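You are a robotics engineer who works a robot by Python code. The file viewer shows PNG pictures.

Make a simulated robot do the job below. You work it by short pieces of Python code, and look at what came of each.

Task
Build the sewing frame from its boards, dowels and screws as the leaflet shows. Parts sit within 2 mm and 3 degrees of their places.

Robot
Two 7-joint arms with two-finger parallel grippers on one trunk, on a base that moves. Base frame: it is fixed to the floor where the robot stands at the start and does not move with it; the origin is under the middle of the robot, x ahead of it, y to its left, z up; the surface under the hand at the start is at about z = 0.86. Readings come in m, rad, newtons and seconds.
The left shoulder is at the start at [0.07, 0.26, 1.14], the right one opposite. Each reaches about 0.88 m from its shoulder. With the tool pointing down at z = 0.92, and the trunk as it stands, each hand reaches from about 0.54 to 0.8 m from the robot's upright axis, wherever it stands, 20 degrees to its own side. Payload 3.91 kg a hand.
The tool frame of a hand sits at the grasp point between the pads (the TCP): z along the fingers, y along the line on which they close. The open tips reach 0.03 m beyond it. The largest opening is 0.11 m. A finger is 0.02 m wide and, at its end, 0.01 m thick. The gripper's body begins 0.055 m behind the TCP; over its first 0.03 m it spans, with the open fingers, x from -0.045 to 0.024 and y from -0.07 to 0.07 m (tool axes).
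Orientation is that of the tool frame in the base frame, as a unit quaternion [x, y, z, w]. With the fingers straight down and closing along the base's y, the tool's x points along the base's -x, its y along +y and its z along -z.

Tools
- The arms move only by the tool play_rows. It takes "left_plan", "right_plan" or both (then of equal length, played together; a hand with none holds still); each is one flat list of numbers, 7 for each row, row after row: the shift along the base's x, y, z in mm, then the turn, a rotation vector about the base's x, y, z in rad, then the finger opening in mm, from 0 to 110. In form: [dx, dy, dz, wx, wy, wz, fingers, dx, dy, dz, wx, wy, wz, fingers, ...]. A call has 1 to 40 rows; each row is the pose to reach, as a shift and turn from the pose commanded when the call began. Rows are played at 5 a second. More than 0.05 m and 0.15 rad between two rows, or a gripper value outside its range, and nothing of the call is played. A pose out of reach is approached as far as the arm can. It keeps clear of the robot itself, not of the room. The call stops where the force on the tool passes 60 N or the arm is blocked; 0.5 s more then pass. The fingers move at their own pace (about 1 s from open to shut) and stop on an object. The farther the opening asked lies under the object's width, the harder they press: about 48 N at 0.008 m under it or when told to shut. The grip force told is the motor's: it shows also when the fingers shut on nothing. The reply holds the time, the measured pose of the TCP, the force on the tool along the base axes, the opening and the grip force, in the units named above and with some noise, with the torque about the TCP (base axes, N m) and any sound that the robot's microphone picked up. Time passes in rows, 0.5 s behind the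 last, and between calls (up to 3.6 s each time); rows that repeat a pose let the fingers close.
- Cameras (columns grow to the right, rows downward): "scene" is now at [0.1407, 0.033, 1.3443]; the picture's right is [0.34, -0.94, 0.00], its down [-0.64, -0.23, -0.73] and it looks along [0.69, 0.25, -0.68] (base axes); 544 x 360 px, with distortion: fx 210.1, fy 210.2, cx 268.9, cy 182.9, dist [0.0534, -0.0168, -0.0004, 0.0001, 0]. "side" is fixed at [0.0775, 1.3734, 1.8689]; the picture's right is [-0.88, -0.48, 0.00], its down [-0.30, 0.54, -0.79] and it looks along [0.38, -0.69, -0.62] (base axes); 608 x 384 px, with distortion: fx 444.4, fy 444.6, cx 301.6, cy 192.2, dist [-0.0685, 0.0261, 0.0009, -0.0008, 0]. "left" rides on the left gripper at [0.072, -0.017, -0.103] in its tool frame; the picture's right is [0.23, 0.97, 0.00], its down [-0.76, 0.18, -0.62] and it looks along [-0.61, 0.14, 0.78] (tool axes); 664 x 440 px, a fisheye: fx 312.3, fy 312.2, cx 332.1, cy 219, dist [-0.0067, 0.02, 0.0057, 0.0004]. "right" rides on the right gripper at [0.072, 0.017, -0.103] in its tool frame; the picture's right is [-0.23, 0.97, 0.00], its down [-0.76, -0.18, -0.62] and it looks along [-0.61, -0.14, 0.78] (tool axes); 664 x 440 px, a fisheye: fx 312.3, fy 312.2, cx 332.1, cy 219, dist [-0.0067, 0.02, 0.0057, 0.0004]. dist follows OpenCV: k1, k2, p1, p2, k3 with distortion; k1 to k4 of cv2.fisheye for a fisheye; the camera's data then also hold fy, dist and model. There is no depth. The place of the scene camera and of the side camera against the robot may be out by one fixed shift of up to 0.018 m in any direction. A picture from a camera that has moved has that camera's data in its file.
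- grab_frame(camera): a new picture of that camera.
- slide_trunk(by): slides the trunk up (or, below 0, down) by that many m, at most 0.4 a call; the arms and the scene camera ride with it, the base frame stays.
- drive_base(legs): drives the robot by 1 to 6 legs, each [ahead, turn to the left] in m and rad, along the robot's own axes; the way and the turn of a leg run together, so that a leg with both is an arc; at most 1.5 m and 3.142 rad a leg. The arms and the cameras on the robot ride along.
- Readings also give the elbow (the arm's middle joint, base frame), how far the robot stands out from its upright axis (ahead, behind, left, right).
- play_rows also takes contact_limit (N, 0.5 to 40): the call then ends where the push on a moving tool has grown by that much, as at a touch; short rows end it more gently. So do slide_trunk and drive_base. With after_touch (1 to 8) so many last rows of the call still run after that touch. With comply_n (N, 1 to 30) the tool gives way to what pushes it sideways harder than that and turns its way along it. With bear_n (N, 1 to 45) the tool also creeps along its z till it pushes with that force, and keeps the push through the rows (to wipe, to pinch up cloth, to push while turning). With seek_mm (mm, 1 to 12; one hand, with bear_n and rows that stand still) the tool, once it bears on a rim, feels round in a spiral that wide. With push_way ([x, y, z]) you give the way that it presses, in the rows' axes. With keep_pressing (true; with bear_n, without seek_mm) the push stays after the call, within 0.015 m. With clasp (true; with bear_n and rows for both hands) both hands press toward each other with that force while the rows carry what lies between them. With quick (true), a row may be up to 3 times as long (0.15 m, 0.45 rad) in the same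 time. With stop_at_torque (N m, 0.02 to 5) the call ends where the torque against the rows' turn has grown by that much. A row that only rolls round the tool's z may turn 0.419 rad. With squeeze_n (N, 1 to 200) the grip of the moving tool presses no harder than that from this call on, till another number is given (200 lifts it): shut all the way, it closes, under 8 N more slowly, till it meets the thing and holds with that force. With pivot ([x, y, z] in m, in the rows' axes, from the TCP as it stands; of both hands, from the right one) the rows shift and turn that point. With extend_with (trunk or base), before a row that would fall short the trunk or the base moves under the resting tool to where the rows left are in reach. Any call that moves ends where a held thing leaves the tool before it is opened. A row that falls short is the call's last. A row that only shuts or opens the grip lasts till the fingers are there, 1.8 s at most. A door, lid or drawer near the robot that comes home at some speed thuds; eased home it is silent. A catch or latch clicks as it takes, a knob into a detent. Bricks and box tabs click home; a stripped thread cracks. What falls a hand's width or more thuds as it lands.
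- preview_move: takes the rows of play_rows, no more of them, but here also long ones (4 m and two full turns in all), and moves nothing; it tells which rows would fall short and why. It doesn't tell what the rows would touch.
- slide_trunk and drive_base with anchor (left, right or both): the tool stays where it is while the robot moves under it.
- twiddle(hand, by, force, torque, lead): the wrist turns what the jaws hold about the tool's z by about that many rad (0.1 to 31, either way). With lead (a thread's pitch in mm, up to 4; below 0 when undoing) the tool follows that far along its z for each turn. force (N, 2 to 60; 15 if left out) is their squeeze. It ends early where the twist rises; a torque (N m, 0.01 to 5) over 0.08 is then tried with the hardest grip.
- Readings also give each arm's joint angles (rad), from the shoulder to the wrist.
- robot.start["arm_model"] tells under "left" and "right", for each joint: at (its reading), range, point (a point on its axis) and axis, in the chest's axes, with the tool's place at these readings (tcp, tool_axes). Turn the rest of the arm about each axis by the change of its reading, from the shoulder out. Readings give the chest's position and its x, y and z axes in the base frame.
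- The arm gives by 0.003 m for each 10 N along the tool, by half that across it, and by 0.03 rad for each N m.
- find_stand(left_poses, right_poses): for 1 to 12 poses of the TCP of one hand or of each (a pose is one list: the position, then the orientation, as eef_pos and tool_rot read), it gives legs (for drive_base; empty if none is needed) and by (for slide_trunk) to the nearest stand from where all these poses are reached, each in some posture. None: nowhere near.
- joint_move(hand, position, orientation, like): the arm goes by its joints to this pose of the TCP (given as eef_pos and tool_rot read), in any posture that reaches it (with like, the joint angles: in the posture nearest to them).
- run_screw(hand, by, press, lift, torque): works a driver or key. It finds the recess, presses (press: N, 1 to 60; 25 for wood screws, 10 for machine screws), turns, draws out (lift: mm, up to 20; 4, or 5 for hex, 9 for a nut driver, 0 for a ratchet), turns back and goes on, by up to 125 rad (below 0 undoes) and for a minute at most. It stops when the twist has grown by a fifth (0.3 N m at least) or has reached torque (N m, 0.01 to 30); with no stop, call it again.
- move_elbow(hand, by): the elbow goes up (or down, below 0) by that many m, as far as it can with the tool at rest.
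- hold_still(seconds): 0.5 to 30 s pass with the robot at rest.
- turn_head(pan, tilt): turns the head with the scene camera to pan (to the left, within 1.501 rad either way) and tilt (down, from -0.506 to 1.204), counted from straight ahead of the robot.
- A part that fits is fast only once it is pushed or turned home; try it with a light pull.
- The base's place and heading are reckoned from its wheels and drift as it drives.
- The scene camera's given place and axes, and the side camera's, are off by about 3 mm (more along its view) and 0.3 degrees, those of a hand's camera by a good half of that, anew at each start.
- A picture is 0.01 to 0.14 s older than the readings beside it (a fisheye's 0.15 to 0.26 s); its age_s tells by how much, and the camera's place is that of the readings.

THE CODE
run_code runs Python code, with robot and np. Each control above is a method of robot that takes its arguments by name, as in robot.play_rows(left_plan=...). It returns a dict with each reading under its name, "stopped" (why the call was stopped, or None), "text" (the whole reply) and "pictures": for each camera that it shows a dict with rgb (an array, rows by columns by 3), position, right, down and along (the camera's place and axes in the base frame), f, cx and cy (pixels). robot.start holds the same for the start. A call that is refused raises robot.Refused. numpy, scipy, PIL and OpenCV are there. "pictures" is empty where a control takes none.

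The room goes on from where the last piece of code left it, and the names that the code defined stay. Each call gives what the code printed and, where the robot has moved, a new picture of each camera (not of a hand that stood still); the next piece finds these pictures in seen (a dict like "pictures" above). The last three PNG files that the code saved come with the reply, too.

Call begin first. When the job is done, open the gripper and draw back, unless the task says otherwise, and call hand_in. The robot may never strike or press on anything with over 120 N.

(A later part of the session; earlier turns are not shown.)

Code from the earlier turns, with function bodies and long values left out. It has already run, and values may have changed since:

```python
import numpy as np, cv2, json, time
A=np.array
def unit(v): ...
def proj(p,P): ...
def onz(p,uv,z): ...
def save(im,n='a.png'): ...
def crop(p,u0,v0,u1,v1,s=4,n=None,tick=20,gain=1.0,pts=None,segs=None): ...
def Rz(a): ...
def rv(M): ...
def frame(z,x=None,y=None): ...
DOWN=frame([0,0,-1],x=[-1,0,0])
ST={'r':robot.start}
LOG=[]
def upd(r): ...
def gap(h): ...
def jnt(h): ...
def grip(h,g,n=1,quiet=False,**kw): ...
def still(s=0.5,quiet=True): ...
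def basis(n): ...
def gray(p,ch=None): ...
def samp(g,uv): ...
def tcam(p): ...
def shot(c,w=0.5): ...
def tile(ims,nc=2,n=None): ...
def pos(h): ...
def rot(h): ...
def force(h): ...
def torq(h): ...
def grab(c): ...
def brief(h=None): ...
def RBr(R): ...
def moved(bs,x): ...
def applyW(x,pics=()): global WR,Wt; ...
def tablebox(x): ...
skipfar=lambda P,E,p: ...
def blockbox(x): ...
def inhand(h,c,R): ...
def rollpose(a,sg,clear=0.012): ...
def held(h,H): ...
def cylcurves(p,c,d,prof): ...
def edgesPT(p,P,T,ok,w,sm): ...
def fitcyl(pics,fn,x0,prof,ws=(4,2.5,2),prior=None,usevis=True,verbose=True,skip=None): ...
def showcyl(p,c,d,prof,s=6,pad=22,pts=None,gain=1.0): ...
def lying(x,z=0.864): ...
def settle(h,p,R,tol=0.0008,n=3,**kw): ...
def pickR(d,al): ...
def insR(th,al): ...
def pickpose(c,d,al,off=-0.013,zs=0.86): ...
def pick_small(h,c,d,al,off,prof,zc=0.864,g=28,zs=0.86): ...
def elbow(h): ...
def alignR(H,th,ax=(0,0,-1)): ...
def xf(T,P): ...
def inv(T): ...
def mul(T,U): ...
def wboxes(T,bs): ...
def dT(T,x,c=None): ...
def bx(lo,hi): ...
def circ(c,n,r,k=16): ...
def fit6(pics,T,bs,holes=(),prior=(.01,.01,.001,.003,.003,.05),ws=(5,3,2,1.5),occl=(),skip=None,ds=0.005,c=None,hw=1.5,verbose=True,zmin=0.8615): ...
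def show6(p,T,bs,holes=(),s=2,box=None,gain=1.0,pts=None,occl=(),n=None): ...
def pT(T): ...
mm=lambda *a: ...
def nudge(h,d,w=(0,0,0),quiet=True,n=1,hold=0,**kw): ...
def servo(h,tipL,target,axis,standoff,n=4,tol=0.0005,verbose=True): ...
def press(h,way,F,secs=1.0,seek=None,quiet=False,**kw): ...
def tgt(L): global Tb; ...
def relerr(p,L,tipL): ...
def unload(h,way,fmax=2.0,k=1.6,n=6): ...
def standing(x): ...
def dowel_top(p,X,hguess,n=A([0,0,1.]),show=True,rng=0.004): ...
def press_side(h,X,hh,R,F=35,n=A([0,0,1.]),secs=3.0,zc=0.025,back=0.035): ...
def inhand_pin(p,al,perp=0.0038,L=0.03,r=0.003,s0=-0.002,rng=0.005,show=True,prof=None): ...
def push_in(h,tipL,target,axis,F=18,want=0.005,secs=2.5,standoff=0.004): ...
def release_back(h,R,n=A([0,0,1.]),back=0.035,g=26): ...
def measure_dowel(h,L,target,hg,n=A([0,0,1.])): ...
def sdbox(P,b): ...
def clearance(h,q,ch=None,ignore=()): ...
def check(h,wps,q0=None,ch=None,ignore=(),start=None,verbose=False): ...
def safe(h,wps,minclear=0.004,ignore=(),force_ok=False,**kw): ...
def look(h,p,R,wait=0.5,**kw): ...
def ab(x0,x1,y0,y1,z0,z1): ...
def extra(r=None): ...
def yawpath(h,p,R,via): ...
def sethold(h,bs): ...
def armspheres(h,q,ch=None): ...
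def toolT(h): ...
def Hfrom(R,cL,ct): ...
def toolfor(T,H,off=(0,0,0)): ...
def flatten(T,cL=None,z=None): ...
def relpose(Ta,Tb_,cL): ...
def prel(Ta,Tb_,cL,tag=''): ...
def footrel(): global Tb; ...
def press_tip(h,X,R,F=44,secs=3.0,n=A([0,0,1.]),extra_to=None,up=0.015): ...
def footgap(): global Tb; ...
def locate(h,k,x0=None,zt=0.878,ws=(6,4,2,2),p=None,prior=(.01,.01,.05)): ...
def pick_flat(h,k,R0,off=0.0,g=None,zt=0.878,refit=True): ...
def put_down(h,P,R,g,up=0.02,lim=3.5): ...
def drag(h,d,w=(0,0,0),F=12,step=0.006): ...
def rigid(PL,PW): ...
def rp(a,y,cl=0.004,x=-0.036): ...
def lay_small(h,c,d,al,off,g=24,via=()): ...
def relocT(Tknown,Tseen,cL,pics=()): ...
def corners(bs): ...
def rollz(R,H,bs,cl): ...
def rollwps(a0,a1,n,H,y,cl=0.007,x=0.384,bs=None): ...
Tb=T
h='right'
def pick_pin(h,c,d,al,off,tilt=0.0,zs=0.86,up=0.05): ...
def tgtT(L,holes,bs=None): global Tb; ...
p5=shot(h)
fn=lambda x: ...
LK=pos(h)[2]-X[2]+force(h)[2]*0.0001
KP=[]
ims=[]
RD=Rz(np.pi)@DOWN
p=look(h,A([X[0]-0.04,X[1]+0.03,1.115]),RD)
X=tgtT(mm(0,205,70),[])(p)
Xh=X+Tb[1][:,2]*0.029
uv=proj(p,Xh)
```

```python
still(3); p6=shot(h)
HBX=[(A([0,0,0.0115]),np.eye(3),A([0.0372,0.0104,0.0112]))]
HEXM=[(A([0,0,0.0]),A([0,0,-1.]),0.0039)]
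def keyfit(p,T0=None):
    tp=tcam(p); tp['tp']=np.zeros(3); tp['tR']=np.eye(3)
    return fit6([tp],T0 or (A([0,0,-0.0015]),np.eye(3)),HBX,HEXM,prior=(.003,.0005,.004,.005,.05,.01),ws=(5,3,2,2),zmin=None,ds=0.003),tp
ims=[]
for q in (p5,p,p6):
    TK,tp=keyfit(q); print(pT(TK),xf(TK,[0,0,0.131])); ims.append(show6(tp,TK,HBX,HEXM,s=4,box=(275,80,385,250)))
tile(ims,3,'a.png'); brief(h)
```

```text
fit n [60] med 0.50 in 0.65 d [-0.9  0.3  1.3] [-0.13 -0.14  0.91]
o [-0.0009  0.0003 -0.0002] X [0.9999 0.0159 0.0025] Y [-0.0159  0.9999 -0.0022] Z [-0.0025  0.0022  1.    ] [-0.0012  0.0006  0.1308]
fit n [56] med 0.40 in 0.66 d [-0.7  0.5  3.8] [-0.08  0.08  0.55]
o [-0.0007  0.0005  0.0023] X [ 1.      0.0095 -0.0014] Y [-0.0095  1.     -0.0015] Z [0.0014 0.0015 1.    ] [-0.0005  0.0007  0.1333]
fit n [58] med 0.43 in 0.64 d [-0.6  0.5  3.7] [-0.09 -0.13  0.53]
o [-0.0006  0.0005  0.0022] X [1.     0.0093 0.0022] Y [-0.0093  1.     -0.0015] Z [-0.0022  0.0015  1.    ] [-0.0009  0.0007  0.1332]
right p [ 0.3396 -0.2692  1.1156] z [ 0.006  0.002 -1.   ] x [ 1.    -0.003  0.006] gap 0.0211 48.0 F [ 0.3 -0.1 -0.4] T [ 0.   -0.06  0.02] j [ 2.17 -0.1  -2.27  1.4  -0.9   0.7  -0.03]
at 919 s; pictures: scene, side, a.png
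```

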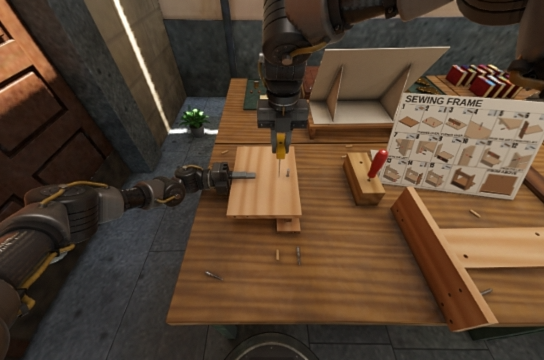

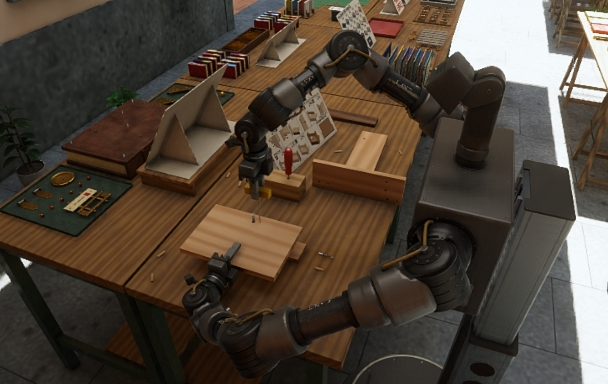

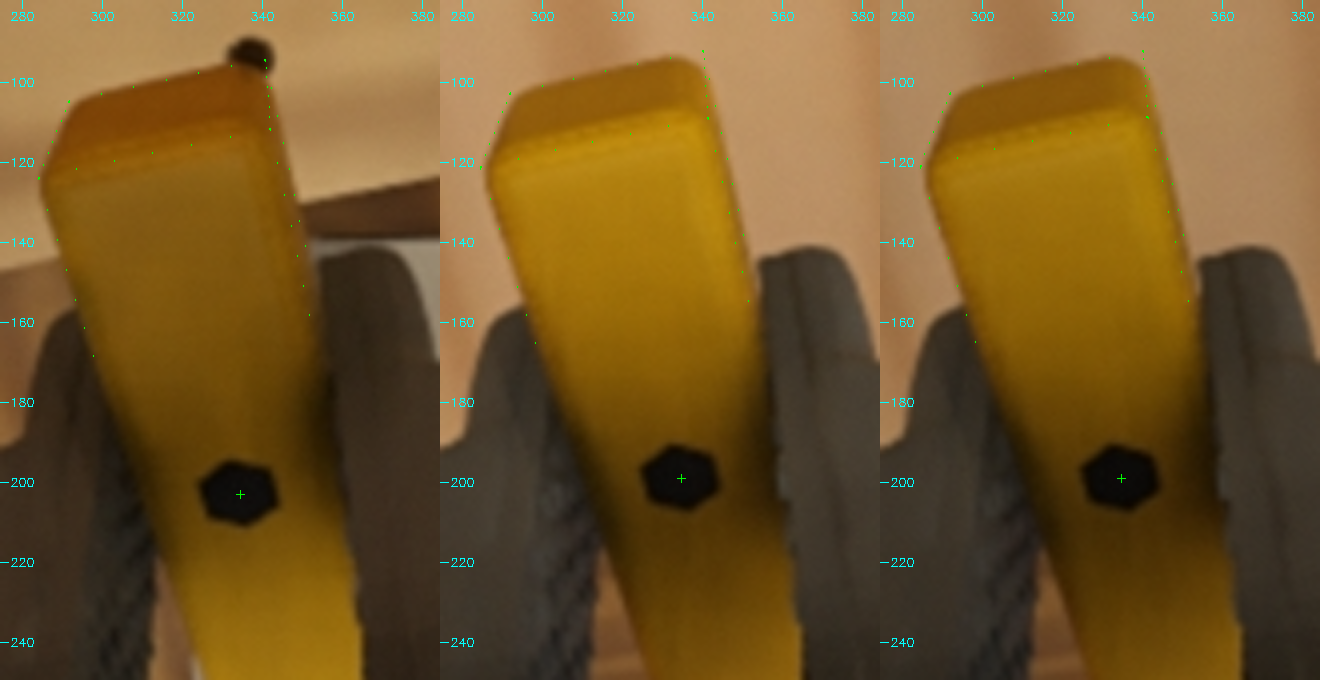

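```python
KT=A([-0.0002,0.0006,0.1322]); Xh=X+A([-0.0014,-0.0005,0.029])
RD=Rz(np.pi)@DOWN; P=Xh+A([0,0,0.006])-RD@KT
safe(h,[(P+A([0,0,0.006]),RD)],quiet=True,step=0.015,ignore=('screw',)); settle(h,P,RD,tol=0.0007,n=3); brief(h); print(np.round((xf(toolT(h),KT)-Xh)*1000,1))
r=upd(robot.run_screw(hand=h,by=14,press=20,lift=5,torque=2.0)); brief(); extra(); print(np.round((xf(toolT(h),KT)-X)*1000,1))
p=shot(h); TK,tp=keyfit(p); print(xf(TK,[0,0,0.130]))
q=grab('scene'); uv=proj(q,X); crop(q,uv[0]-30,uv[1]-40,uv[0]+30,uv[1]+20,10,'b.png');
```

```text
right p [ 0.3808 -0.3     1.1162] z [ 0.     0.002 -1.   ] x [ 1.    -0.003  0.   ] gap 0.0211 48.3 F [-0.6  0.4 -0.8] T [-0.03 -0.02 -0.01] j [ 2.1  -0.09 -2.29  1.22 -1.    0.75 -0.24]
[2.1 0.5 6.9]
left p [ 0.3758 -0.1655  0.9379] z [ 0.014 -1.     0.013] x [ 1.     0.014 -0.001] gap 0.0182 48.3 F [-0.1 -0.5 -4.5] T [ 0.24 -0.05 -0.01] j [ 1.08  0.48 -1.79  1.05  0.38  0.98 -0.27]
right p [ 0.3804 -0.2988  1.109 ] z [-0.013 -0.013 -1.   ] x [-0.959 -0.284  0.016] gap 0.0211 48.3 F [-0.6 -0.1 -0.3] T [-0.01  0.02 -0.01] j [ 1.92 -0.07 -1.92  0.99 -1.48  0.49  2.31]
  >> turned: 6.807
[-1.3  0.4 28.7]
fit n [59] med 0.29 in 0.75 d [-0.6  0.5  3.7] [-0.09 -0.19  0.58]
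[-0.001   0.0007  0.1322]
at 976 s; pictures: scene, right, side, b.png
```

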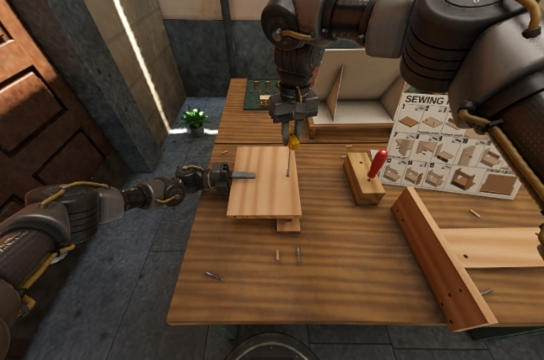

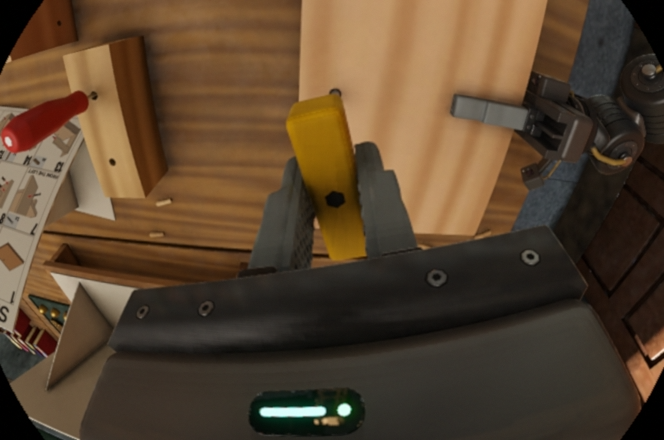

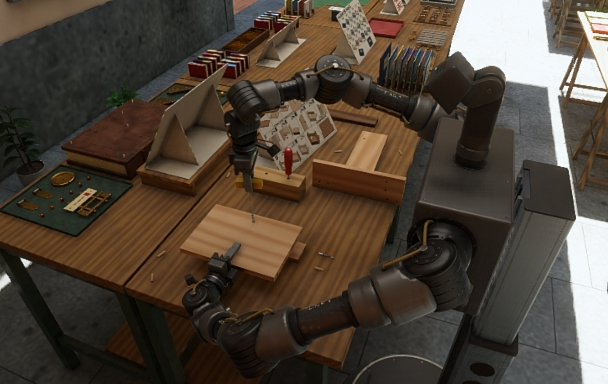

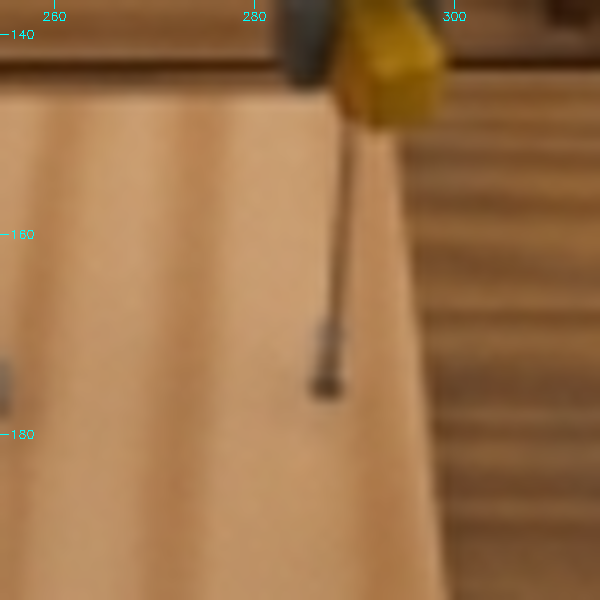

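```python
print(LOG[-2] if 'turned' in LOG[-2] else [t for t in LOG if 'turned' in t][-1])
def restraighten(h,ax,up=0.003):
    TT=toolT(h); tip=xf(TT,KT); R=frame(ax,x=TT[1][:,0]); P=tip-unit(ax)*up-R@KT
    nudge(h,P-TT[0],rv(R@TT[1].T),n=3)
restraighten(h,A([0,0,-1.]),0.001)
t0=ST['r']['t']; w0=time.time()
r=upd(robot.run_screw(hand=h,by=60,press=20,lift=5,torque=2.0)); brief(h); extra(); print(np.round((xf(toolT(h),KT)-X)*1000,1),ST['r']['t']-t0,time.time()-w0)
```

```text
t: 975.5
left_eef_pos: [0.6464, 0.6937, 0.9379]
left_tool_rot: [0.701, 0.05, 0.05, 0.71]
left_force: [0.0, -0.5, -4.5]
left_wrist_torque: [0.24, -0.02, -0.01]
left_finger_gap: 0.0182
left_grasp_force: 48.3
left_joint angles: [1.079, 0.485, -1.794, 1.052, 0.384, 0.979, -0.272]
left_elbow: [0.3716, 0.9902, 1.0903]
right_eef_pos: [0.6679, 0.5621, 1.109]
right_tool_rot: [-0.206, 0.978, -0.006, -0.007]
right_force: [-0.6, -0.2, -0.3]
right_wrist_torque: [-0.01, 0.02, -0.01]
right_finger_gap: 0.0211
right_grasp_force: 48.3
right_joint angles: [1.918, -0.068, -1.915, 0.991, -1.48, 0.492, 2.306]
right_elbow: [0.509, 0.3857, 1.3771]
trunk travel left (down, up): [-0.769, 0.171]
robot x, y, heading: [0.0611, 0.5329, 0.142]
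stands out: [0.704, 0.284, 0.486, 0.323]
chest position: [0.0584, 0.5324, 1.2588]
chest axes: [[0.9911, 0.1332, -0.0008], [-0.1332, 0.9911, -0.0001], [0.0008, 0.0002, 1.0]]
head pan, tilt: [0.002, 0.848]
stops so far: 1
turned: 6.807
right p [ 0.38   -0.3012  1.1068] z [-0.012  0.001 -1.   ] x [-0.963 -0.268  0.011] gap 0.0208 48.0 F [-0.3 -0.4 -0.9] T [-0.   -0.01  0.01] j [ 1.9  -0.04 -1.88  1.02 -1.48  0.45  2.33]
  >> turned: 13.823
[-1.6 -0.1 26.5] 49.89999999999998 67.47136306762695
at 1027 s; pictures: scene, side
```

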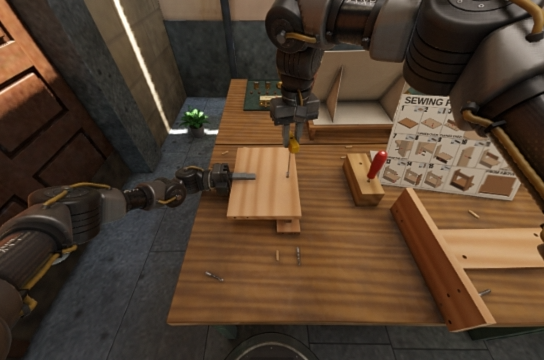

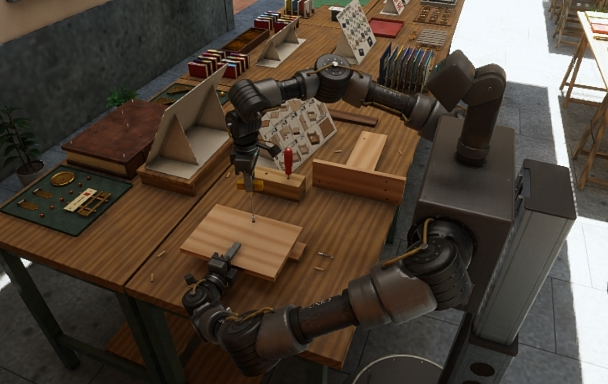

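```python
def headz(p,X,n,h0,rng=0.012):
    """height of a screw's head over X from its socket's dark spot"""
    g=gray(p); e1,e2=basis(n); an=np.arange(16)*2*np.pi/16; ring=np.cos(an)[:,None]*e1+np.sin(an)[:,None]*e2
    hs=np.arange(max(h0-rng,-0.004),h0+rng,0.0001); C=X+hs[:,None]*n
    sc=samp(g,proj(p,C[:,None]+ring*0.0036)).mean(1)-samp(g,proj(p,C[:,None]+ring*0.001)).mean(1)
    return hs[sc.argmax()],sc.max()
TT=toolT(h); nudge(h,[0,0,0.012],n=2); nudge(h,TT[1][:,0]*0.01+TT[1][:,1]*0.055,n=4)
p=shot(h); X=tgtT(mm(0,205,70),[])(p); hz=headz(p,X,Tb[1][:,2],0.018); print(X,hz)
uv=proj(p,X+A([0,0,hz[0]])); crop(p,uv[0]-25,uv[1]-25,uv[0]+25,uv[1]+25,12,'a.png',tick=10,pts=[uv,proj(p,X)]);
```

```text
fit n [79] med 0.04 in 1.00 d [-0.2  0.3 -0.1] [-0.01  0.01 -0.11]
[ 0.3797 -0.3     0.948 ] (np.float64(0.019800000000000033), np.float32(61.65834))
at 1029 s; pictures: scene, right, side, a.png
```

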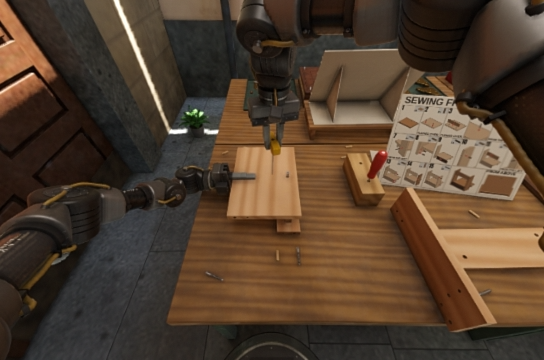

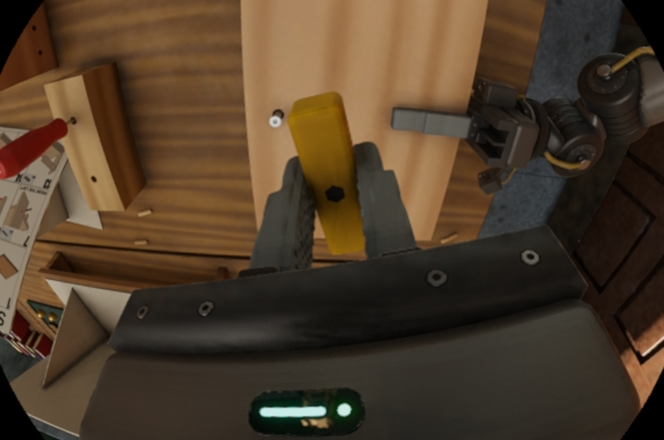

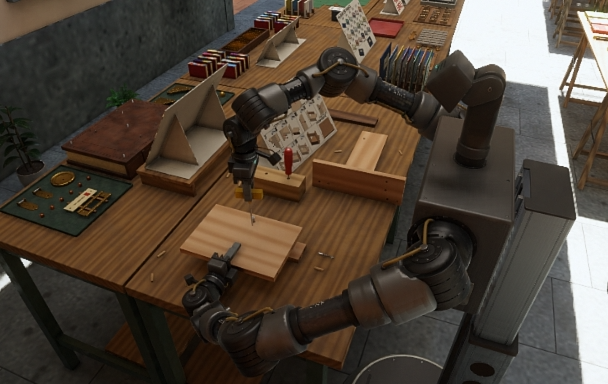

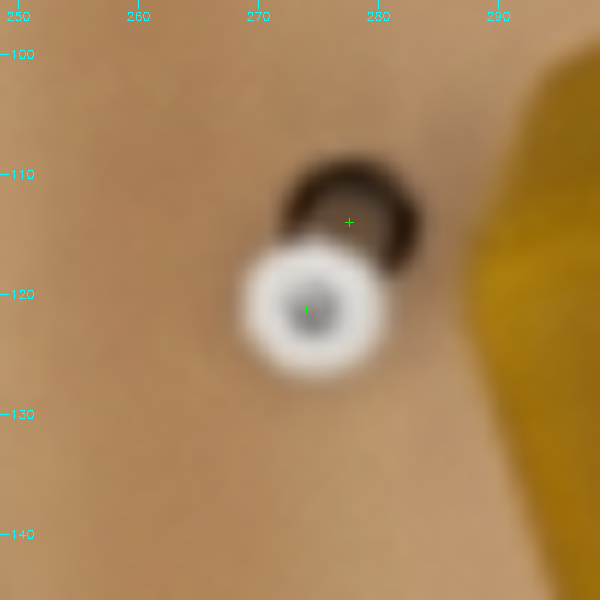

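```python
import re
for t in LOG[-48:]:
    g=lambda k:re.search(r'^'+k+r': (.*)$',t,re.M).group(1)
    print(g('t'),g('right_finger_gap'),g('right_grasp_force'),g('right_eef_pos'),g('right_force'),g('left_finger_gap'),g('left_grasp_force'),'mean' if 'mean force' in t else '', 'turned' if 'turned' in t else '')
TK,tp=keyfit(p,TK); TK,tp=keyfit(p,TK); print(pT(TK))
```

```text
869.3 0.0504 0.0 [0.7397, 0.399, 1.0602] [-0.8, -0.2, 0.9] 0.0182 47.9  
869.8 0.0504 0.0 [0.7397, 0.3989, 1.0604] [-0.2, -0.5, -0.1] 0.0182 48.1 mean 
870.9 0.0504 0.0 [0.7827, 0.3237, 1.0556] [0.4, -0.3, 0.4] 0.0182 47.6  
871.4 0.0504 0.0 [0.7826, 0.324, 1.0559] [-0.9, 0.4, 0.3] 0.0182 48.0 mean 
872.4 0.0504 0.1 [0.7465, 0.4001, 1.0782] [0.8, 0.4, -0.2] 0.0182 47.9  
873.8 0.0443 0.0 [0.7808, 0.3075, 1.0558] [-0.1, -0.5, -0.3] 0.0182 48.2  
874.4 0.0443 0.1 [0.7775, 0.308, 1.041] [-0.5, 0.7, 0.1] 0.0182 48.2  
875.0 0.0443 0.1 [0.7796, 0.3089, 1.0406] [0.2, -0.1, -0.4] 0.0182 47.9  
875.6 0.0443 0.0 [0.7775, 0.308, 1.0388] [-0.6, 0.3, -0.2] 0.0182 47.9  
878.0 0.0443 0.1 [0.7803, 0.3086, 0.9967] [0.0, 0.9, 0.4] 0.0182 48.3  
878.5 0.0443 0.0 [0.778, 0.3086, 0.9954] [-0.2, -0.9, -1.2] 0.0182 48.4  
879.2 0.0443 0.0 [0.7787, 0.3079, 0.9948] [0.4, 0.4, 0.2] 0.0182 48.0  
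879.7 0.0443 0.0 [0.779, 0.3081, 0.9947] [0.1, 0.2, 0.5] 0.0182 48.5 mean 
880.7 0.0215 48.0 [0.7788, 0.3082, 0.995] [-0.1, 0.3, -0.2] 0.0182 48.2 mean 
884.9 0.0215 48.2 [0.7777, 0.3083, 1.0863] [0.1, 0.5, -0.1] 0.0182 47.9  
885.4 0.0215 47.3 [0.7777, 0.3085, 1.0862] [0.3, 0.4, -0.8] 0.0182 47.1 mean 
886.0 0.0215 48.5 [0.7777, 0.3086, 1.0861] [-0.2, -0.2, -0.2] 0.0182 47.4 mean 
890.1 0.0215 47.6 [0.6275, 0.5561, 1.1009] [0.8, 0.0, 0.0] 0.0182 48.1  
890.6 0.0215 48.4 [0.6254, 0.5548, 1.1001] [-0.3, 0.6, -1.0] 0.0182 47.8  
891.3 0.0215 47.9 [0.628, 0.5556, 1.1004] [-0.1, 0.1, -0.6] 0.0182 48.0  
892.1 0.0215 48.0 [0.626, 0.5555, 1.0981] [-0.5, 0.0, -1.8] 0.0182 48.0  
895.8 0.0215 48.1 [0.627, 0.5558, 1.0787] [1.4, 0.4, -0.3] 0.0182 47.4  
896.3 0.0215 47.7 [0.6282, 0.5551, 1.0777] [-0.2, 0.9, -1.1] 0.0182 47.5 mean 
897.7 0.0215 48.2 [0.627, 0.5557, 1.1387] [0.0, 0.1, -1.5] 0.0182 47.5  
901.1 0.0215 48.0 [0.4685, 0.4743, 1.2986] [0.4, -0.2, -0.9] 0.0182 48.0  
901.6 0.0215 48.2 [0.4686, 0.4743, 1.2985] [-0.2, 0.1, -0.6] 0.0182 48.1 mean 
904.7 0.0215 48.2 [0.4663, 0.4731, 1.3015] [-0.9, 0.7, 0.5] 0.0182 48.1  
905.2 0.0215 47.8 [0.4663, 0.473, 1.3015] [0.1, 0.8, -0.1] 0.0182 48.0 mean 
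908.4 0.0215 47.9 [0.4667, 0.4764, 1.2988] [0.8, 0.6, -0.3] 0.0182 48.2  
908.9 0.0215 48.1 [0.4666, 0.4765, 1.2989] [0.0, -0.3, -1.4] 0.0182 47.9 mean 
910.0 0.0215 48.0 [0.4664, 0.4763, 1.299] [-0.3, 1.1, -1.1] 0.0182 48.2  
910.5 0.0215 47.9 [0.4673, 0.4747, 1.299] [-0.1, 0.5, -0.9] 0.0182 48.0 mean 
913.7 0.0211 48.3 [0.5903, 0.5315, 1.1997] [0.6, 0.9, -1.4] 0.0182 47.8  
915.0 0.0211 48.0 [0.6238, 0.5864, 1.1159] [-0.7, -0.7, -0.4] 0.0182 47.9  
915.5 0.0211 47.6 [0.6237, 0.5864, 1.1154] [-0.2, 0.6, -0.4] 0.0182 48.2 mean 
918.5 0.0211 48.0 [0.6237, 0.5863, 1.1156] [0.3, 0.7, -0.7] 0.0182 48.4 mean 
919.1 0.0211 48.0 [0.6237, 0.5863, 1.1156] [0.3, 0.3, -0.1] 0.0182 47.8 mean 
920.5 0.0211 48.0 [0.6657, 0.5605, 1.1211] [0.7, 0.2, -0.4] 0.0182 48.8  
921.0 0.0211 48.3 [0.6678, 0.5576, 1.1162] [0.2, -0.5, -0.8] 0.0182 48.4  
921.4 0.0211 48.3 [0.6639, 0.5617, 1.114] [-0.3, 0.1, -1.0] 0.0182 47.9  
922.1 0.0211 48.3 [0.6685, 0.561, 1.1162] [-0.6, 0.3, -0.8] 0.0182 47.6  
975.5 0.0211 48.3 [0.6679, 0.5621, 1.109] [-0.6, -0.2, -0.3] 0.0182 48.3  turned
976.0 0.0211 48.1 [0.6679, 0.5622, 1.1088] [-1.1, 0.0, -0.9] 0.0182 48.1 mean 
976.9 0.0211 47.4 [0.6678, 0.5603, 1.1113] [1.1, -1.0, -0.8] 0.0182 48.3  
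1026.8 0.0208 48.0 [0.6678, 0.5597, 1.1068] [-0.3, -0.4, -0.9] 0.0182 48.1  turned
1027.5 0.0208 48.0 [0.6677, 0.561, 1.1187] [0.2, -0.2, 0.1] 0.0182 47.8  
1028.7 0.0208 47.5 [0.6374, 0.6077, 1.1203] [-0.1, -0.5, -1.2] 0.0182 48.1  
1029.2 0.0208 48.0 [0.6375, 0.6079, 1.1203] [-0.2, 0.2, -1.2] 0.0182 47.9 mean 
fit n [59] med 0.27 in 0.63 d [-0.1 -0.   3.9] [ 0.    0.22 -0.02]
fit n [60] med 0.34 in 0.60 d [-0.1 -0.   0.2] [ 0.01  0.12 -0.  ]
o [-0.0008  0.0004  0.0063] X [ 0.9999  0.0098 -0.0025] Y [-0.0098  1.     -0.0013] Z [0.0025 0.0013 1.    ]
at 1029 s; pictures: none, as the robot has not moved
```

```python
KT=A([-0.0002,0.0006,0.130+TK[0][2]]); Xh=X+A([0,0,0.0198])
RD=frame([0,0,-1],x=rot(h)[:,0]); RD=Rz(np.pi*0.5)@DOWN; P=Xh+A([0,0,0.006])-RD@KT
safe(h,[(P+A([0,0,0.008]),RD)],quiet=True,step=0.015,ignore=('screw',)); 
def fine(h,P,R,tol=0.0006,n=4):
    """settle using the mean of fresh readings"""
    for i in range(n):
        e=P-pos(h); w=rv(R@rot(h).T)
        if np.linalg.norm(e)<tol and np.linalg.norm(w)<0.005: break
        k=1.0 if np.linalg.norm(e)>0.003 else 0.6
        nudge(h,e*k,w,n=max(1,int(np.linalg.norm(e)/0.01)+1),hold=1)
fine(h,P,RD); print(np.round((xf(toolT(h),KT)-Xh)*1000,1))
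r=nudge(h,[0,0,-0.012],n=10,contact_limit=3); still(0.5); print(np.round((xf(toolT(h),KT)-Xh)*1000,1),force(h))
grip(h,0,3,squeeze_n=10)
r=nudge(h,[0,0,-0.023],n=16,contact_limit=22); print(r['stopped']); brief(h)
grip(h,0,3,squeeze_n=200); unload(h,[0,0,-1]); nudge(h,[0,0,0.008],n=2); 
p=shot(h); save(crop(p,250,60,420,290,4),'a.png')
```

```text
[-0.3  0.2  6.9]
[-0.9  0.2  0.3] [-0.2391  0.4944  2.56  ]
right p [ 0.3808 -0.3004  1.1039] z [-0.008  0.003 -1.   ] x [-0.002 -1.    -0.003] gap 0.0217 11.9 F [-0.3 -0.2  2. ] T [ 0.03 -0.06  0.01] j [ 2.06 -0.08 -2.26  1.2  -1.04  0.71  1.31]
stopped in row 10 (right hand): the force on the tool changed by as much as was asked; the commanded pose now lies on the row's line, as far along as the tool got
right p [ 0.3791 -0.3008  1.1005] z [ 0.005  0.01  -1.   ] x [-0.017 -1.    -0.01 ] gap 0.0217 9.6 F [0.6 2.  1.2] T [ 0.15 -0.08 -0.3 ] j [ 2.05 -0.06 -2.25  1.22 -1.04  0.69  1.33]
STOPPED: stopped in row 10 (right hand): the force on the tool changed by as much as was asked; the commanded pose now lies on the row's line, as far along as the tool got
right p [ 0.3807 -0.301   1.1008] z [-0.007  0.005 -1.   ] x [-0.01  -1.    -0.005] gap 0.0212 44.6 F [0.6 0.9 1.1] T [ 0.1  -0.05 -0.38] j [ 2.05 -0.08 -2.26  1.2  -1.04  0.7   1.31]
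at 1043 s; pictures: scene, right, side, a.png
```

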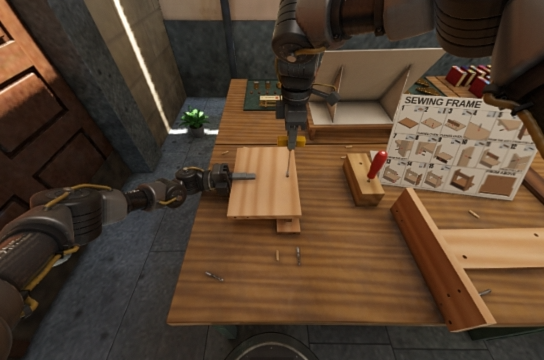

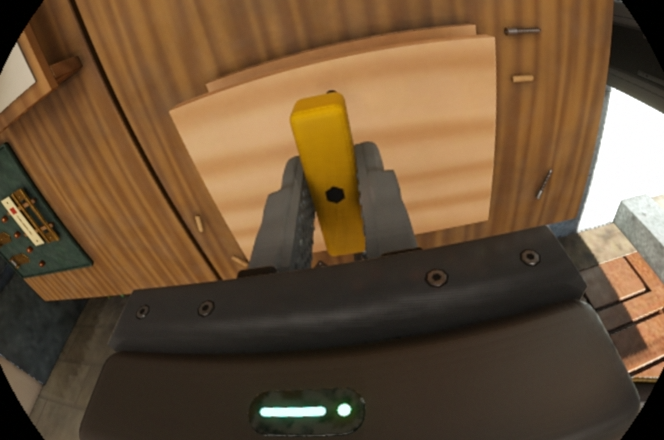

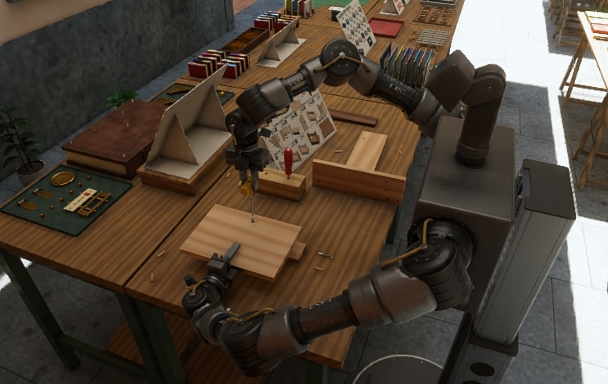

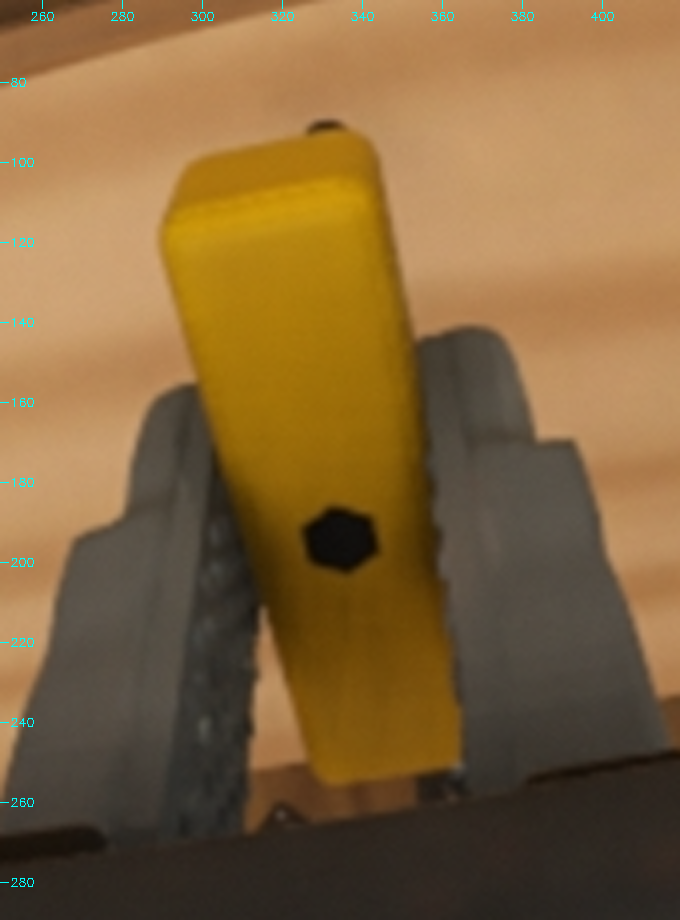

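```python
TK,tp=keyfit(p,TK); print(pT(TK)); brief(h); print(np.round((xf(toolT(h),KT)-Xh)*1000,1))
def screwon(h,X,n,calls=1,press=20,by=60,torque=2.5):
    for i in range(calls):
        restraighten(h,-n,0.0005)
        r=upd(robot.run_screw(hand=h,by=by,press=press,lift=5,torque=torque)); extra()
        print('tip',np.round((xf(toolT(h),KT)-X)*1000,1),'gap',gap(h),'F',np.round(force(h),1),np.round(torq(h),2),'stopped',r['stopped'],'| other',np.round(pos('left' if h=='right' else 'right'),4))
        ls=[l for l in r['text'].split('\n') if l.strip() and not l.startswith(tuple(k+':' for k in list(robot.start.keys())+['turned'])) and 'joints allow' not in l and 'stops so far' not in l]
        if r['stopped'] or ls: break
    return r
r=screwon(h,X,A([0,0,1.]),2); p=shot(h); TK,tp=keyfit(p,TK); print(pT(TK))
```

```text
fit n [60] med 0.43 in 0.62 d [ 1.3  0.4 -2.5] [-0.07 -3.67  0.79]
o [0.0005 0.0008 0.0038] X [0.9978 0.0236 0.0614] Y [-0.0234  0.9997 -0.0036] Z [-0.0615  0.0021  0.9981]
right p [ 0.3806 -0.3     1.1082] z [-0.004  0.005 -1.   ] x [-0.002 -1.    -0.005] gap 0.0212 45.5 F [ 0.   0.2 -0.6] T [ 0.02 -0.    0.01] j [ 2.06 -0.08 -2.26  1.2  -1.05  0.72  1.3 ]
[-0.2  0.7  4.2]
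  >> turned: 12.776
tip [-0.4 -0.4 16.5] gap 0.021 F [ 0.8 -0.5  0. ] [ 0.02 -0.    0.01] stopped None | other [ 0.3769 -0.1658  0.9352]
  >> turned: 6.772
tip [ 0.5  0.4 13.2] gap 0.021 F [ 0.7 -0.9 -1.4] [-0.01 -0.02  0.  ] stopped None | other [ 0.3769 -0.1657  0.9351]
fit n [60] med 0.55 in 0.62 d [-1.  -0.4  1.4] [ 0.06  2.41 -0.12]
o [-0.0004  0.0005  0.0051] X [0.9996 0.0214 0.0194] Y [-0.0213  0.9998 -0.0015] Z [-0.0194  0.0011  0.9998]
at 1154 s; pictures: scene, right, side
```

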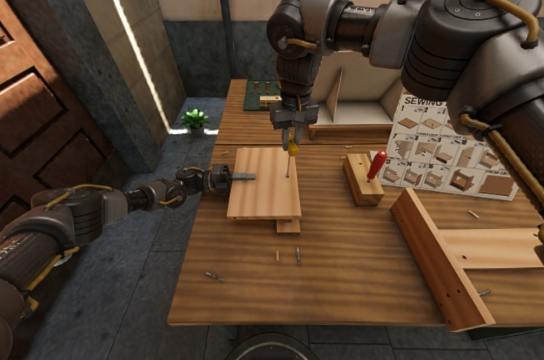

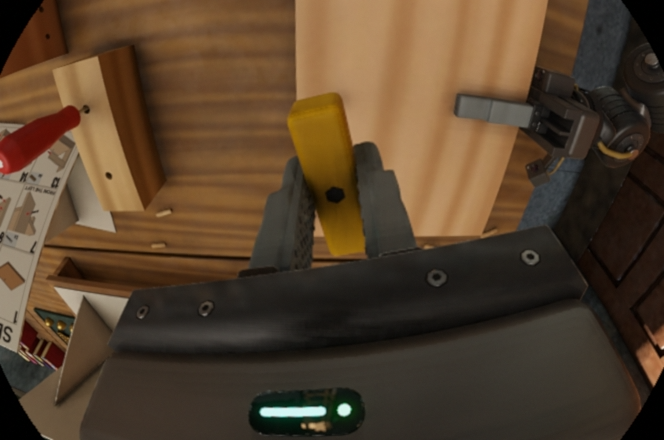

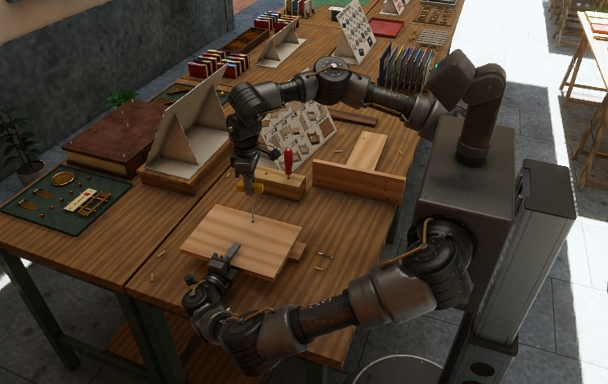

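```python
brief('left')
nudge(h,[0,0,0.003]); nudge('left',[0,0,0.0035],[0.026,0,0],n=4); still(0.5); brief('left')
r=screwon(h,X,A([0,0,1.]),2); p=shot(h); TK,tp=keyfit(p,TK); print(pT(TK))
```

```text
left p [ 0.3769 -0.1657  0.9351] z [ 0.014 -1.     0.023] x [1.    0.014 0.001] gap 0.0182 48.1 F [-0.8 -0.9 -6.8] T [ 0.35 -0.07 -0.08] j [ 1.06  0.47 -1.78  1.01  0.39  1.01 -0.27]
left p [ 0.3785 -0.1643  0.9398] z [ 0.017 -1.    -0.003] x [1.    0.017 0.   ] gap 0.0182 48.1 F [ 0.6 -1.2 -6.7] T [ 0.3  -0.07  0.03] j [ 1.09  0.48 -1.8   1.05  0.38  0.97 -0.28]
  >> turned: 3.142
tip [-1.3 -0.6 11.3] gap 0.021 F [-0.6  0.4 -0.6] [-0.   -0.03  0.  ] stopped None | other [ 0.3767 -0.1634  0.939 ]
  >> turned: 14.05
tip [-0.7 -0.6  5.8] gap 0.021 F [-0.6  0.4 -1. ] [ 0.06 -0.01 -0.02] stopped None | other [ 0.3765 -0.1635  0.939 ]
fit n [61] med 0.50 in 0.64 d [-0.3 -0.2  0.4] [ 0.07  0.8  -0.27]
o [-0.0007  0.0003  0.0056] X [0.9998 0.0166 0.0055] Y [-0.0166  0.9999 -0.    ] Z [-0.0055 -0.0001  1.    ]
at 1286 s; pictures: scene, right, left, side
```

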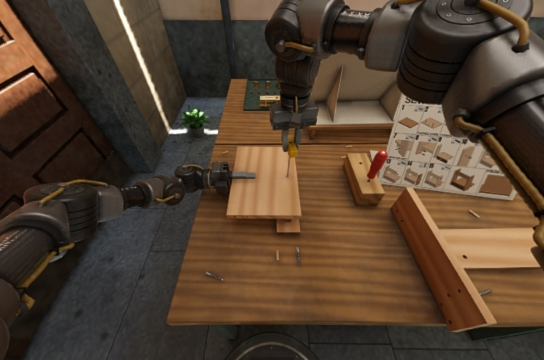

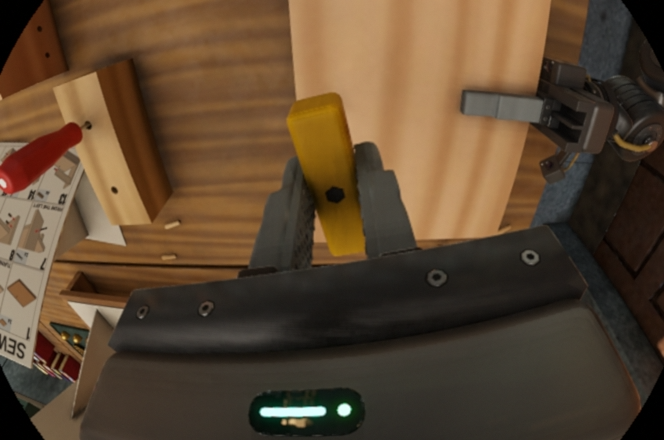

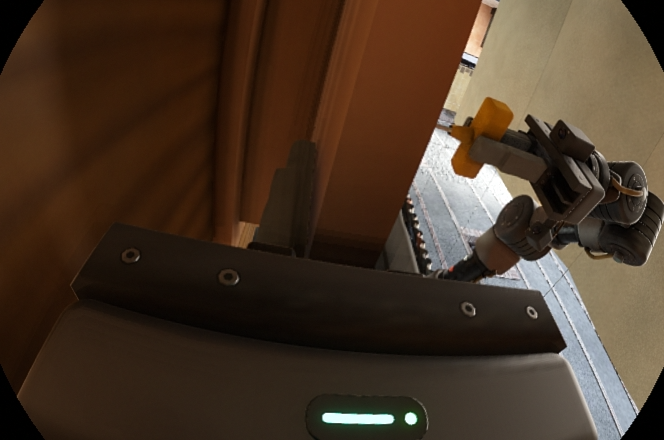

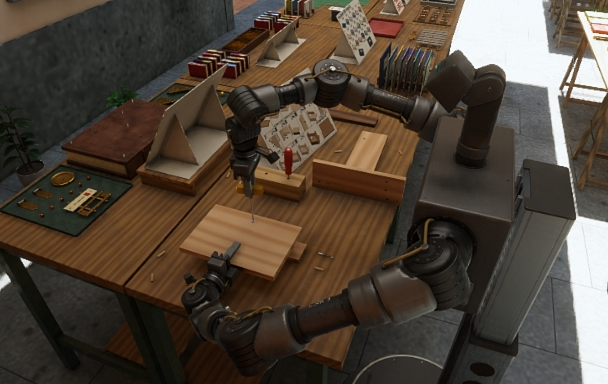

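```python
r=screwon(h,X,A([0,0,1.]),2); print(r['text']); p=shot(h); TK,tp=keyfit(p,TK); print(pT(TK))
```

```text
>> turned: 4.939
tip [ 0.4 -1.1 -3.5] gap 0.021 F [-0.7 -0.1  1.9] [-0.    0.07  0.05] stopped the grip bears no more twist | other [ 0.3767 -0.1634  0.9388]
t: 1353.8
left_eef_pos: [0.647, 0.6959, 0.9388]
left_tool_rot: [0.707, 0.051, 0.051, 0.704]
left_force: [1.4, -0.1, -7.9]
left_wrist_torque: [0.42, -0.03, 0.05]
left_finger_gap: 0.0182
left_grasp_force: 47.9
left_joint angles: [1.089, 0.487, -1.808, 1.058, 0.377, 0.967, -0.278]
left_elbow: [0.3781, 0.9905, 1.0968]
right_eef_pos: [0.6683, 0.5581, 1.0807]
right_tool_rot: [0.753, -0.658, -0.003, -0.005]
right_force: [-0.7, -0.2, 1.9]
right_wrist_torque: [-0.01, 0.07, 0.05]
right_finger_gap: 0.021
right_grasp_force: 43.8
right_joint angles: [1.827, -0.005, -1.806, 1.063, -1.478, 0.339, 1.056]
right_elbow: [0.5212, 0.3648, 1.3495]
trunk travel left (down, up): [-0.773, 0.167]
robot x, y, heading: [0.061, 0.5328, 0.142]
stands out: [0.705, 0.284, 0.487, 0.323]
chest position: [0.0582, 0.5318, 1.2636]
chest axes: [[0.9911, 0.1334, -0.0011], [-0.1334, 0.9911, 0.0], [0.001, 0.0002, 1.0]]
head pan, tilt: [0.002, 0.848]
stops so far: 1
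turned: 4.939
stopped: the grip bears no more twist
fit n [59] med 0.38 in 0.63 d [0.1 0.  0.2] [ 0.06 -0.48  0.  ]
o [-0.0006  0.0003  0.0058] X [0.9998 0.0167 0.0139] Y [-0.0167  0.9999  0.0009] Z [-0.0138 -0.0011  0.9999]
at 1354 s; pictures: scene, right, side
```

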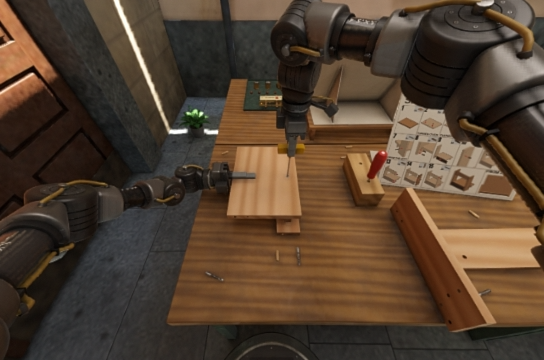

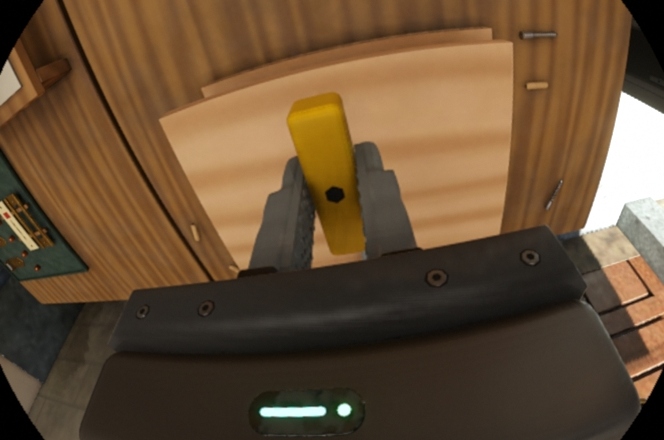

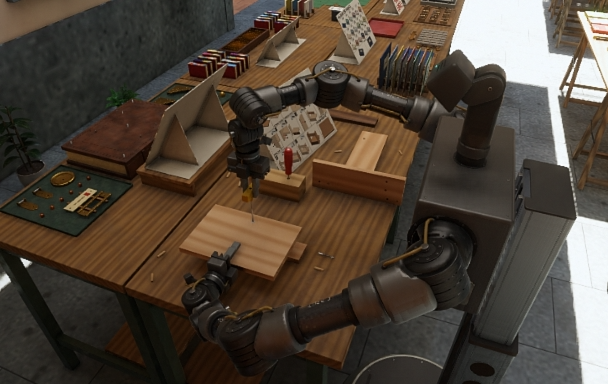

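```python
nudge(h,[0,0,-0.003],n=2); still(0.5); R0=rot(h); print(force(h))
for i in range(12):
    nudge(h,[0,0,0],[0,0,-0.035],hold=1); still(0.5)
    print(i,round(rv(rot(h)@R0.T)[2],3),np.round(torq(h),2),gap(h),ST['r']['right_grasp_force'],np.round(force(h),1),'L',np.round(torq('left'),2),np.round(force('left'),1)); extra()
    if torq(h)[2]>1.5 or gap(h)>0.0245: break
p=shot(h); save(crop(p,250,60,420,290,3),'a.png')
nudge(h,[0,0,0],[0,0,0.035*(i+1)*0.8],n=3); still(0.5); brief(h)
```

```text
[-1.6338 -0.8693  6.78  ]
0 -0.037 [-0.06  0.17  0.  ] 0.021 43.7 [-1.1 -0.6  5.5] L [ 0.39 -0.04  0.05] [ 1.6 -0.3 -8.2]
1 -0.053 [-0.08  0.06  0.5 ] 0.021 44.0 [-1.1 -1.   6.6] L [ 0.43 -0.04  0.02] [ 2.7  0.7 -7.7]
2 -0.069 [-0.1   0.19  1.07] 0.021 43.8 [-0.9 -0.5  6.7] L [ 0.38 -0.04 -0.21] [ 4.1  0.4 -8.1]
3 -0.106 [-0.21  0.24  1.21] 0.021 43.9 [-1.9 -1.1  9.1] L [ 0.39 -0.05 -0.26] [ 5.   0.5 -8.2]
4 -0.137 [-0.08  0.23  1.13] 0.021 43.6 [-2.2 -0.3  9.3] L [ 0.4   0.01 -0.32] [ 5.2  0.9 -8.2]
5 -0.168 [-0.1   0.36  1.  ] 0.021 44.0 [-2.4 -0.6  8.7] L [ 0.55 -0.07 -0.63] [ 5.3  0.2 -8.5]
6 -0.201 [-0.04  0.38  1.22] 0.021 44.5 [-2.6 -0.8  9. ] L [ 0.47 -0.01 -0.36] [ 5.2 -0.1 -8.3]
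7 -0.239 [-0.01  0.36  1.22] 0.021 45.1 [-2.8 -0.4  9.1] L [ 0.53 -0.01 -0.63] [ 5.1  0.3 -8.4]
8 -0.279 [-0.07  0.33  1.13] 0.021 44.0 [-2.8 -0.6  9.1] L [ 0.49 -0.03 -0.52] [ 5.5  0.4 -8.5]
9 -0.31 [-0.07  0.31  1.2 ] 0.021 44.6 [-2.8 -0.4  9.5] L [ 0.53 -0.01 -0.56] [ 5.1  0.4 -8.2]
10 -0.347 [-0.08  0.44  1.29] 0.0212 44.2 [-3.6 -0.5  8.6] L [ 0.45  0.   -0.34] [ 5.3  0.6 -8.3]
11 -0.373 [0.02 0.38 0.57] 0.0212 44.7 [-3.1 -0.5  9.5] L [ 0.5   0.03 -0.17] [ 5.1  0.7 -8.5]
right p [ 0.382  -0.3034  1.0813] z [ 0.008  0.009 -1.   ] x [-0.119 -0.993 -0.01 ] gap 0.0209 44.2 F [-0.4 -0.2  6.7] T [ 0.05  0.08 -1.16] j [ 1.96 -0.04 -2.11  1.17 -1.19  0.56  1.34]
at 1371 s; pictures: scene, right, side, a.png
```

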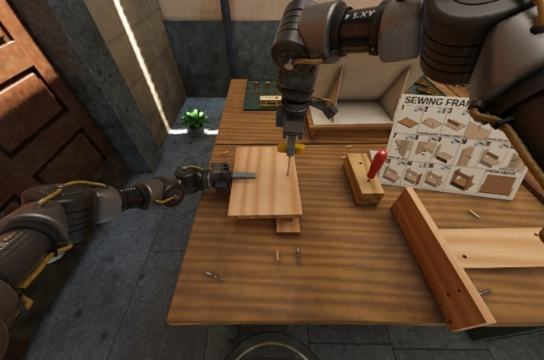

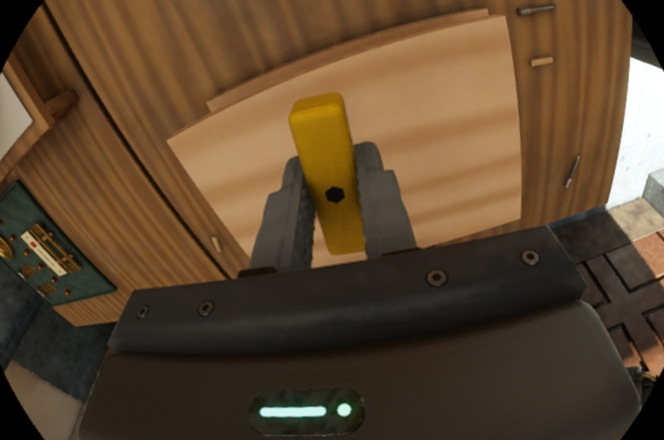

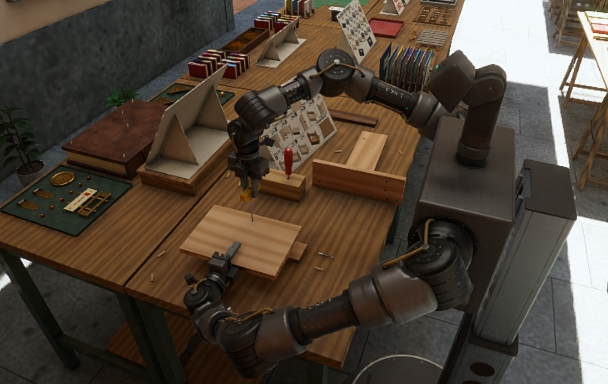

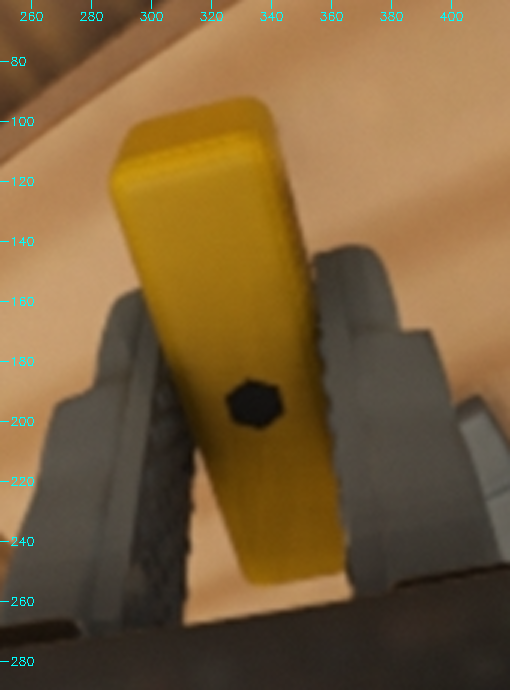

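```python
nudge(h,[0,0,-0.003],[0,0,-0.07],n=2); still(0.5); print(force(h),torq(h))
for i in range(20):
    nudge(h,[0,0,-0.00003],[0,0,-0.06],hold=0); still(0.5)
    print(i,round(rv(rot(h)@R0.T)[2],3),np.round(torq(h),2),gap(h),ST['r']['right_grasp_force'],np.round(force(h),1),'L',np.round(torq('left')[2],2),np.round(force('left'),1),np.round(rot('left')[0,2],3),round(pos(h)[2],4)); extra()
    if torq(h)[2]>1.7 or gap(h)>0.0235 or jnt(h)[6]>2.85: break
p=shot(h); save(crop(p,250,60,420,290,3),'a.png')
```

```text
[-0.2325 -0.5549 13.81  ] [-0.0582  0.0175 -0.02  ]
0 -0.215 [0.01 0.07 0.01] 0.0209 44.4 [-0.4 -0.1 13.9] L 0.55 [ 2.5 -1.3 -8.4] 0.032 1.0814
1 -0.258 [0.02 0.06 0.62] 0.0209 44.1 [-0.4 -0.  14.7] L 0.51 [ 3.9 -1.  -8.9] 0.028 1.0814
2 -0.299 [0.05 0.11 0.45] 0.0209 44.3 [-1.6 -0.3 15.6] L 0.12 [ 5.5  0.  -9. ] 0.014 1.0812
3 -0.353 [0.03 0.27 1.37] 0.0209 44.2 [-2.1  0.  15.4] L -0.14 [ 5.1  0.3 -8.8] 0.014 1.0809
4 -0.413 [0.   0.26 1.49] 0.021 44.8 [-1.9 -0.  15.1] L -0.03 [ 5.9  0.1 -9.1] 0.011 1.0808
5 -0.463 [0.03 0.28 1.46] 0.0211 45.2 [-2.4  0.4 14.8] L -0.23 [ 6.6  0.3 -9.1] 0.008 1.0813
6 -0.513 [-0.04  0.26  1.73] 0.0211 45.8 [-2.5 -0.4 15.2] L -0.32 [ 6.2 -0.  -8.9] 0.008 1.081
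at 1381 s; pictures: scene, right, side, a.png
```

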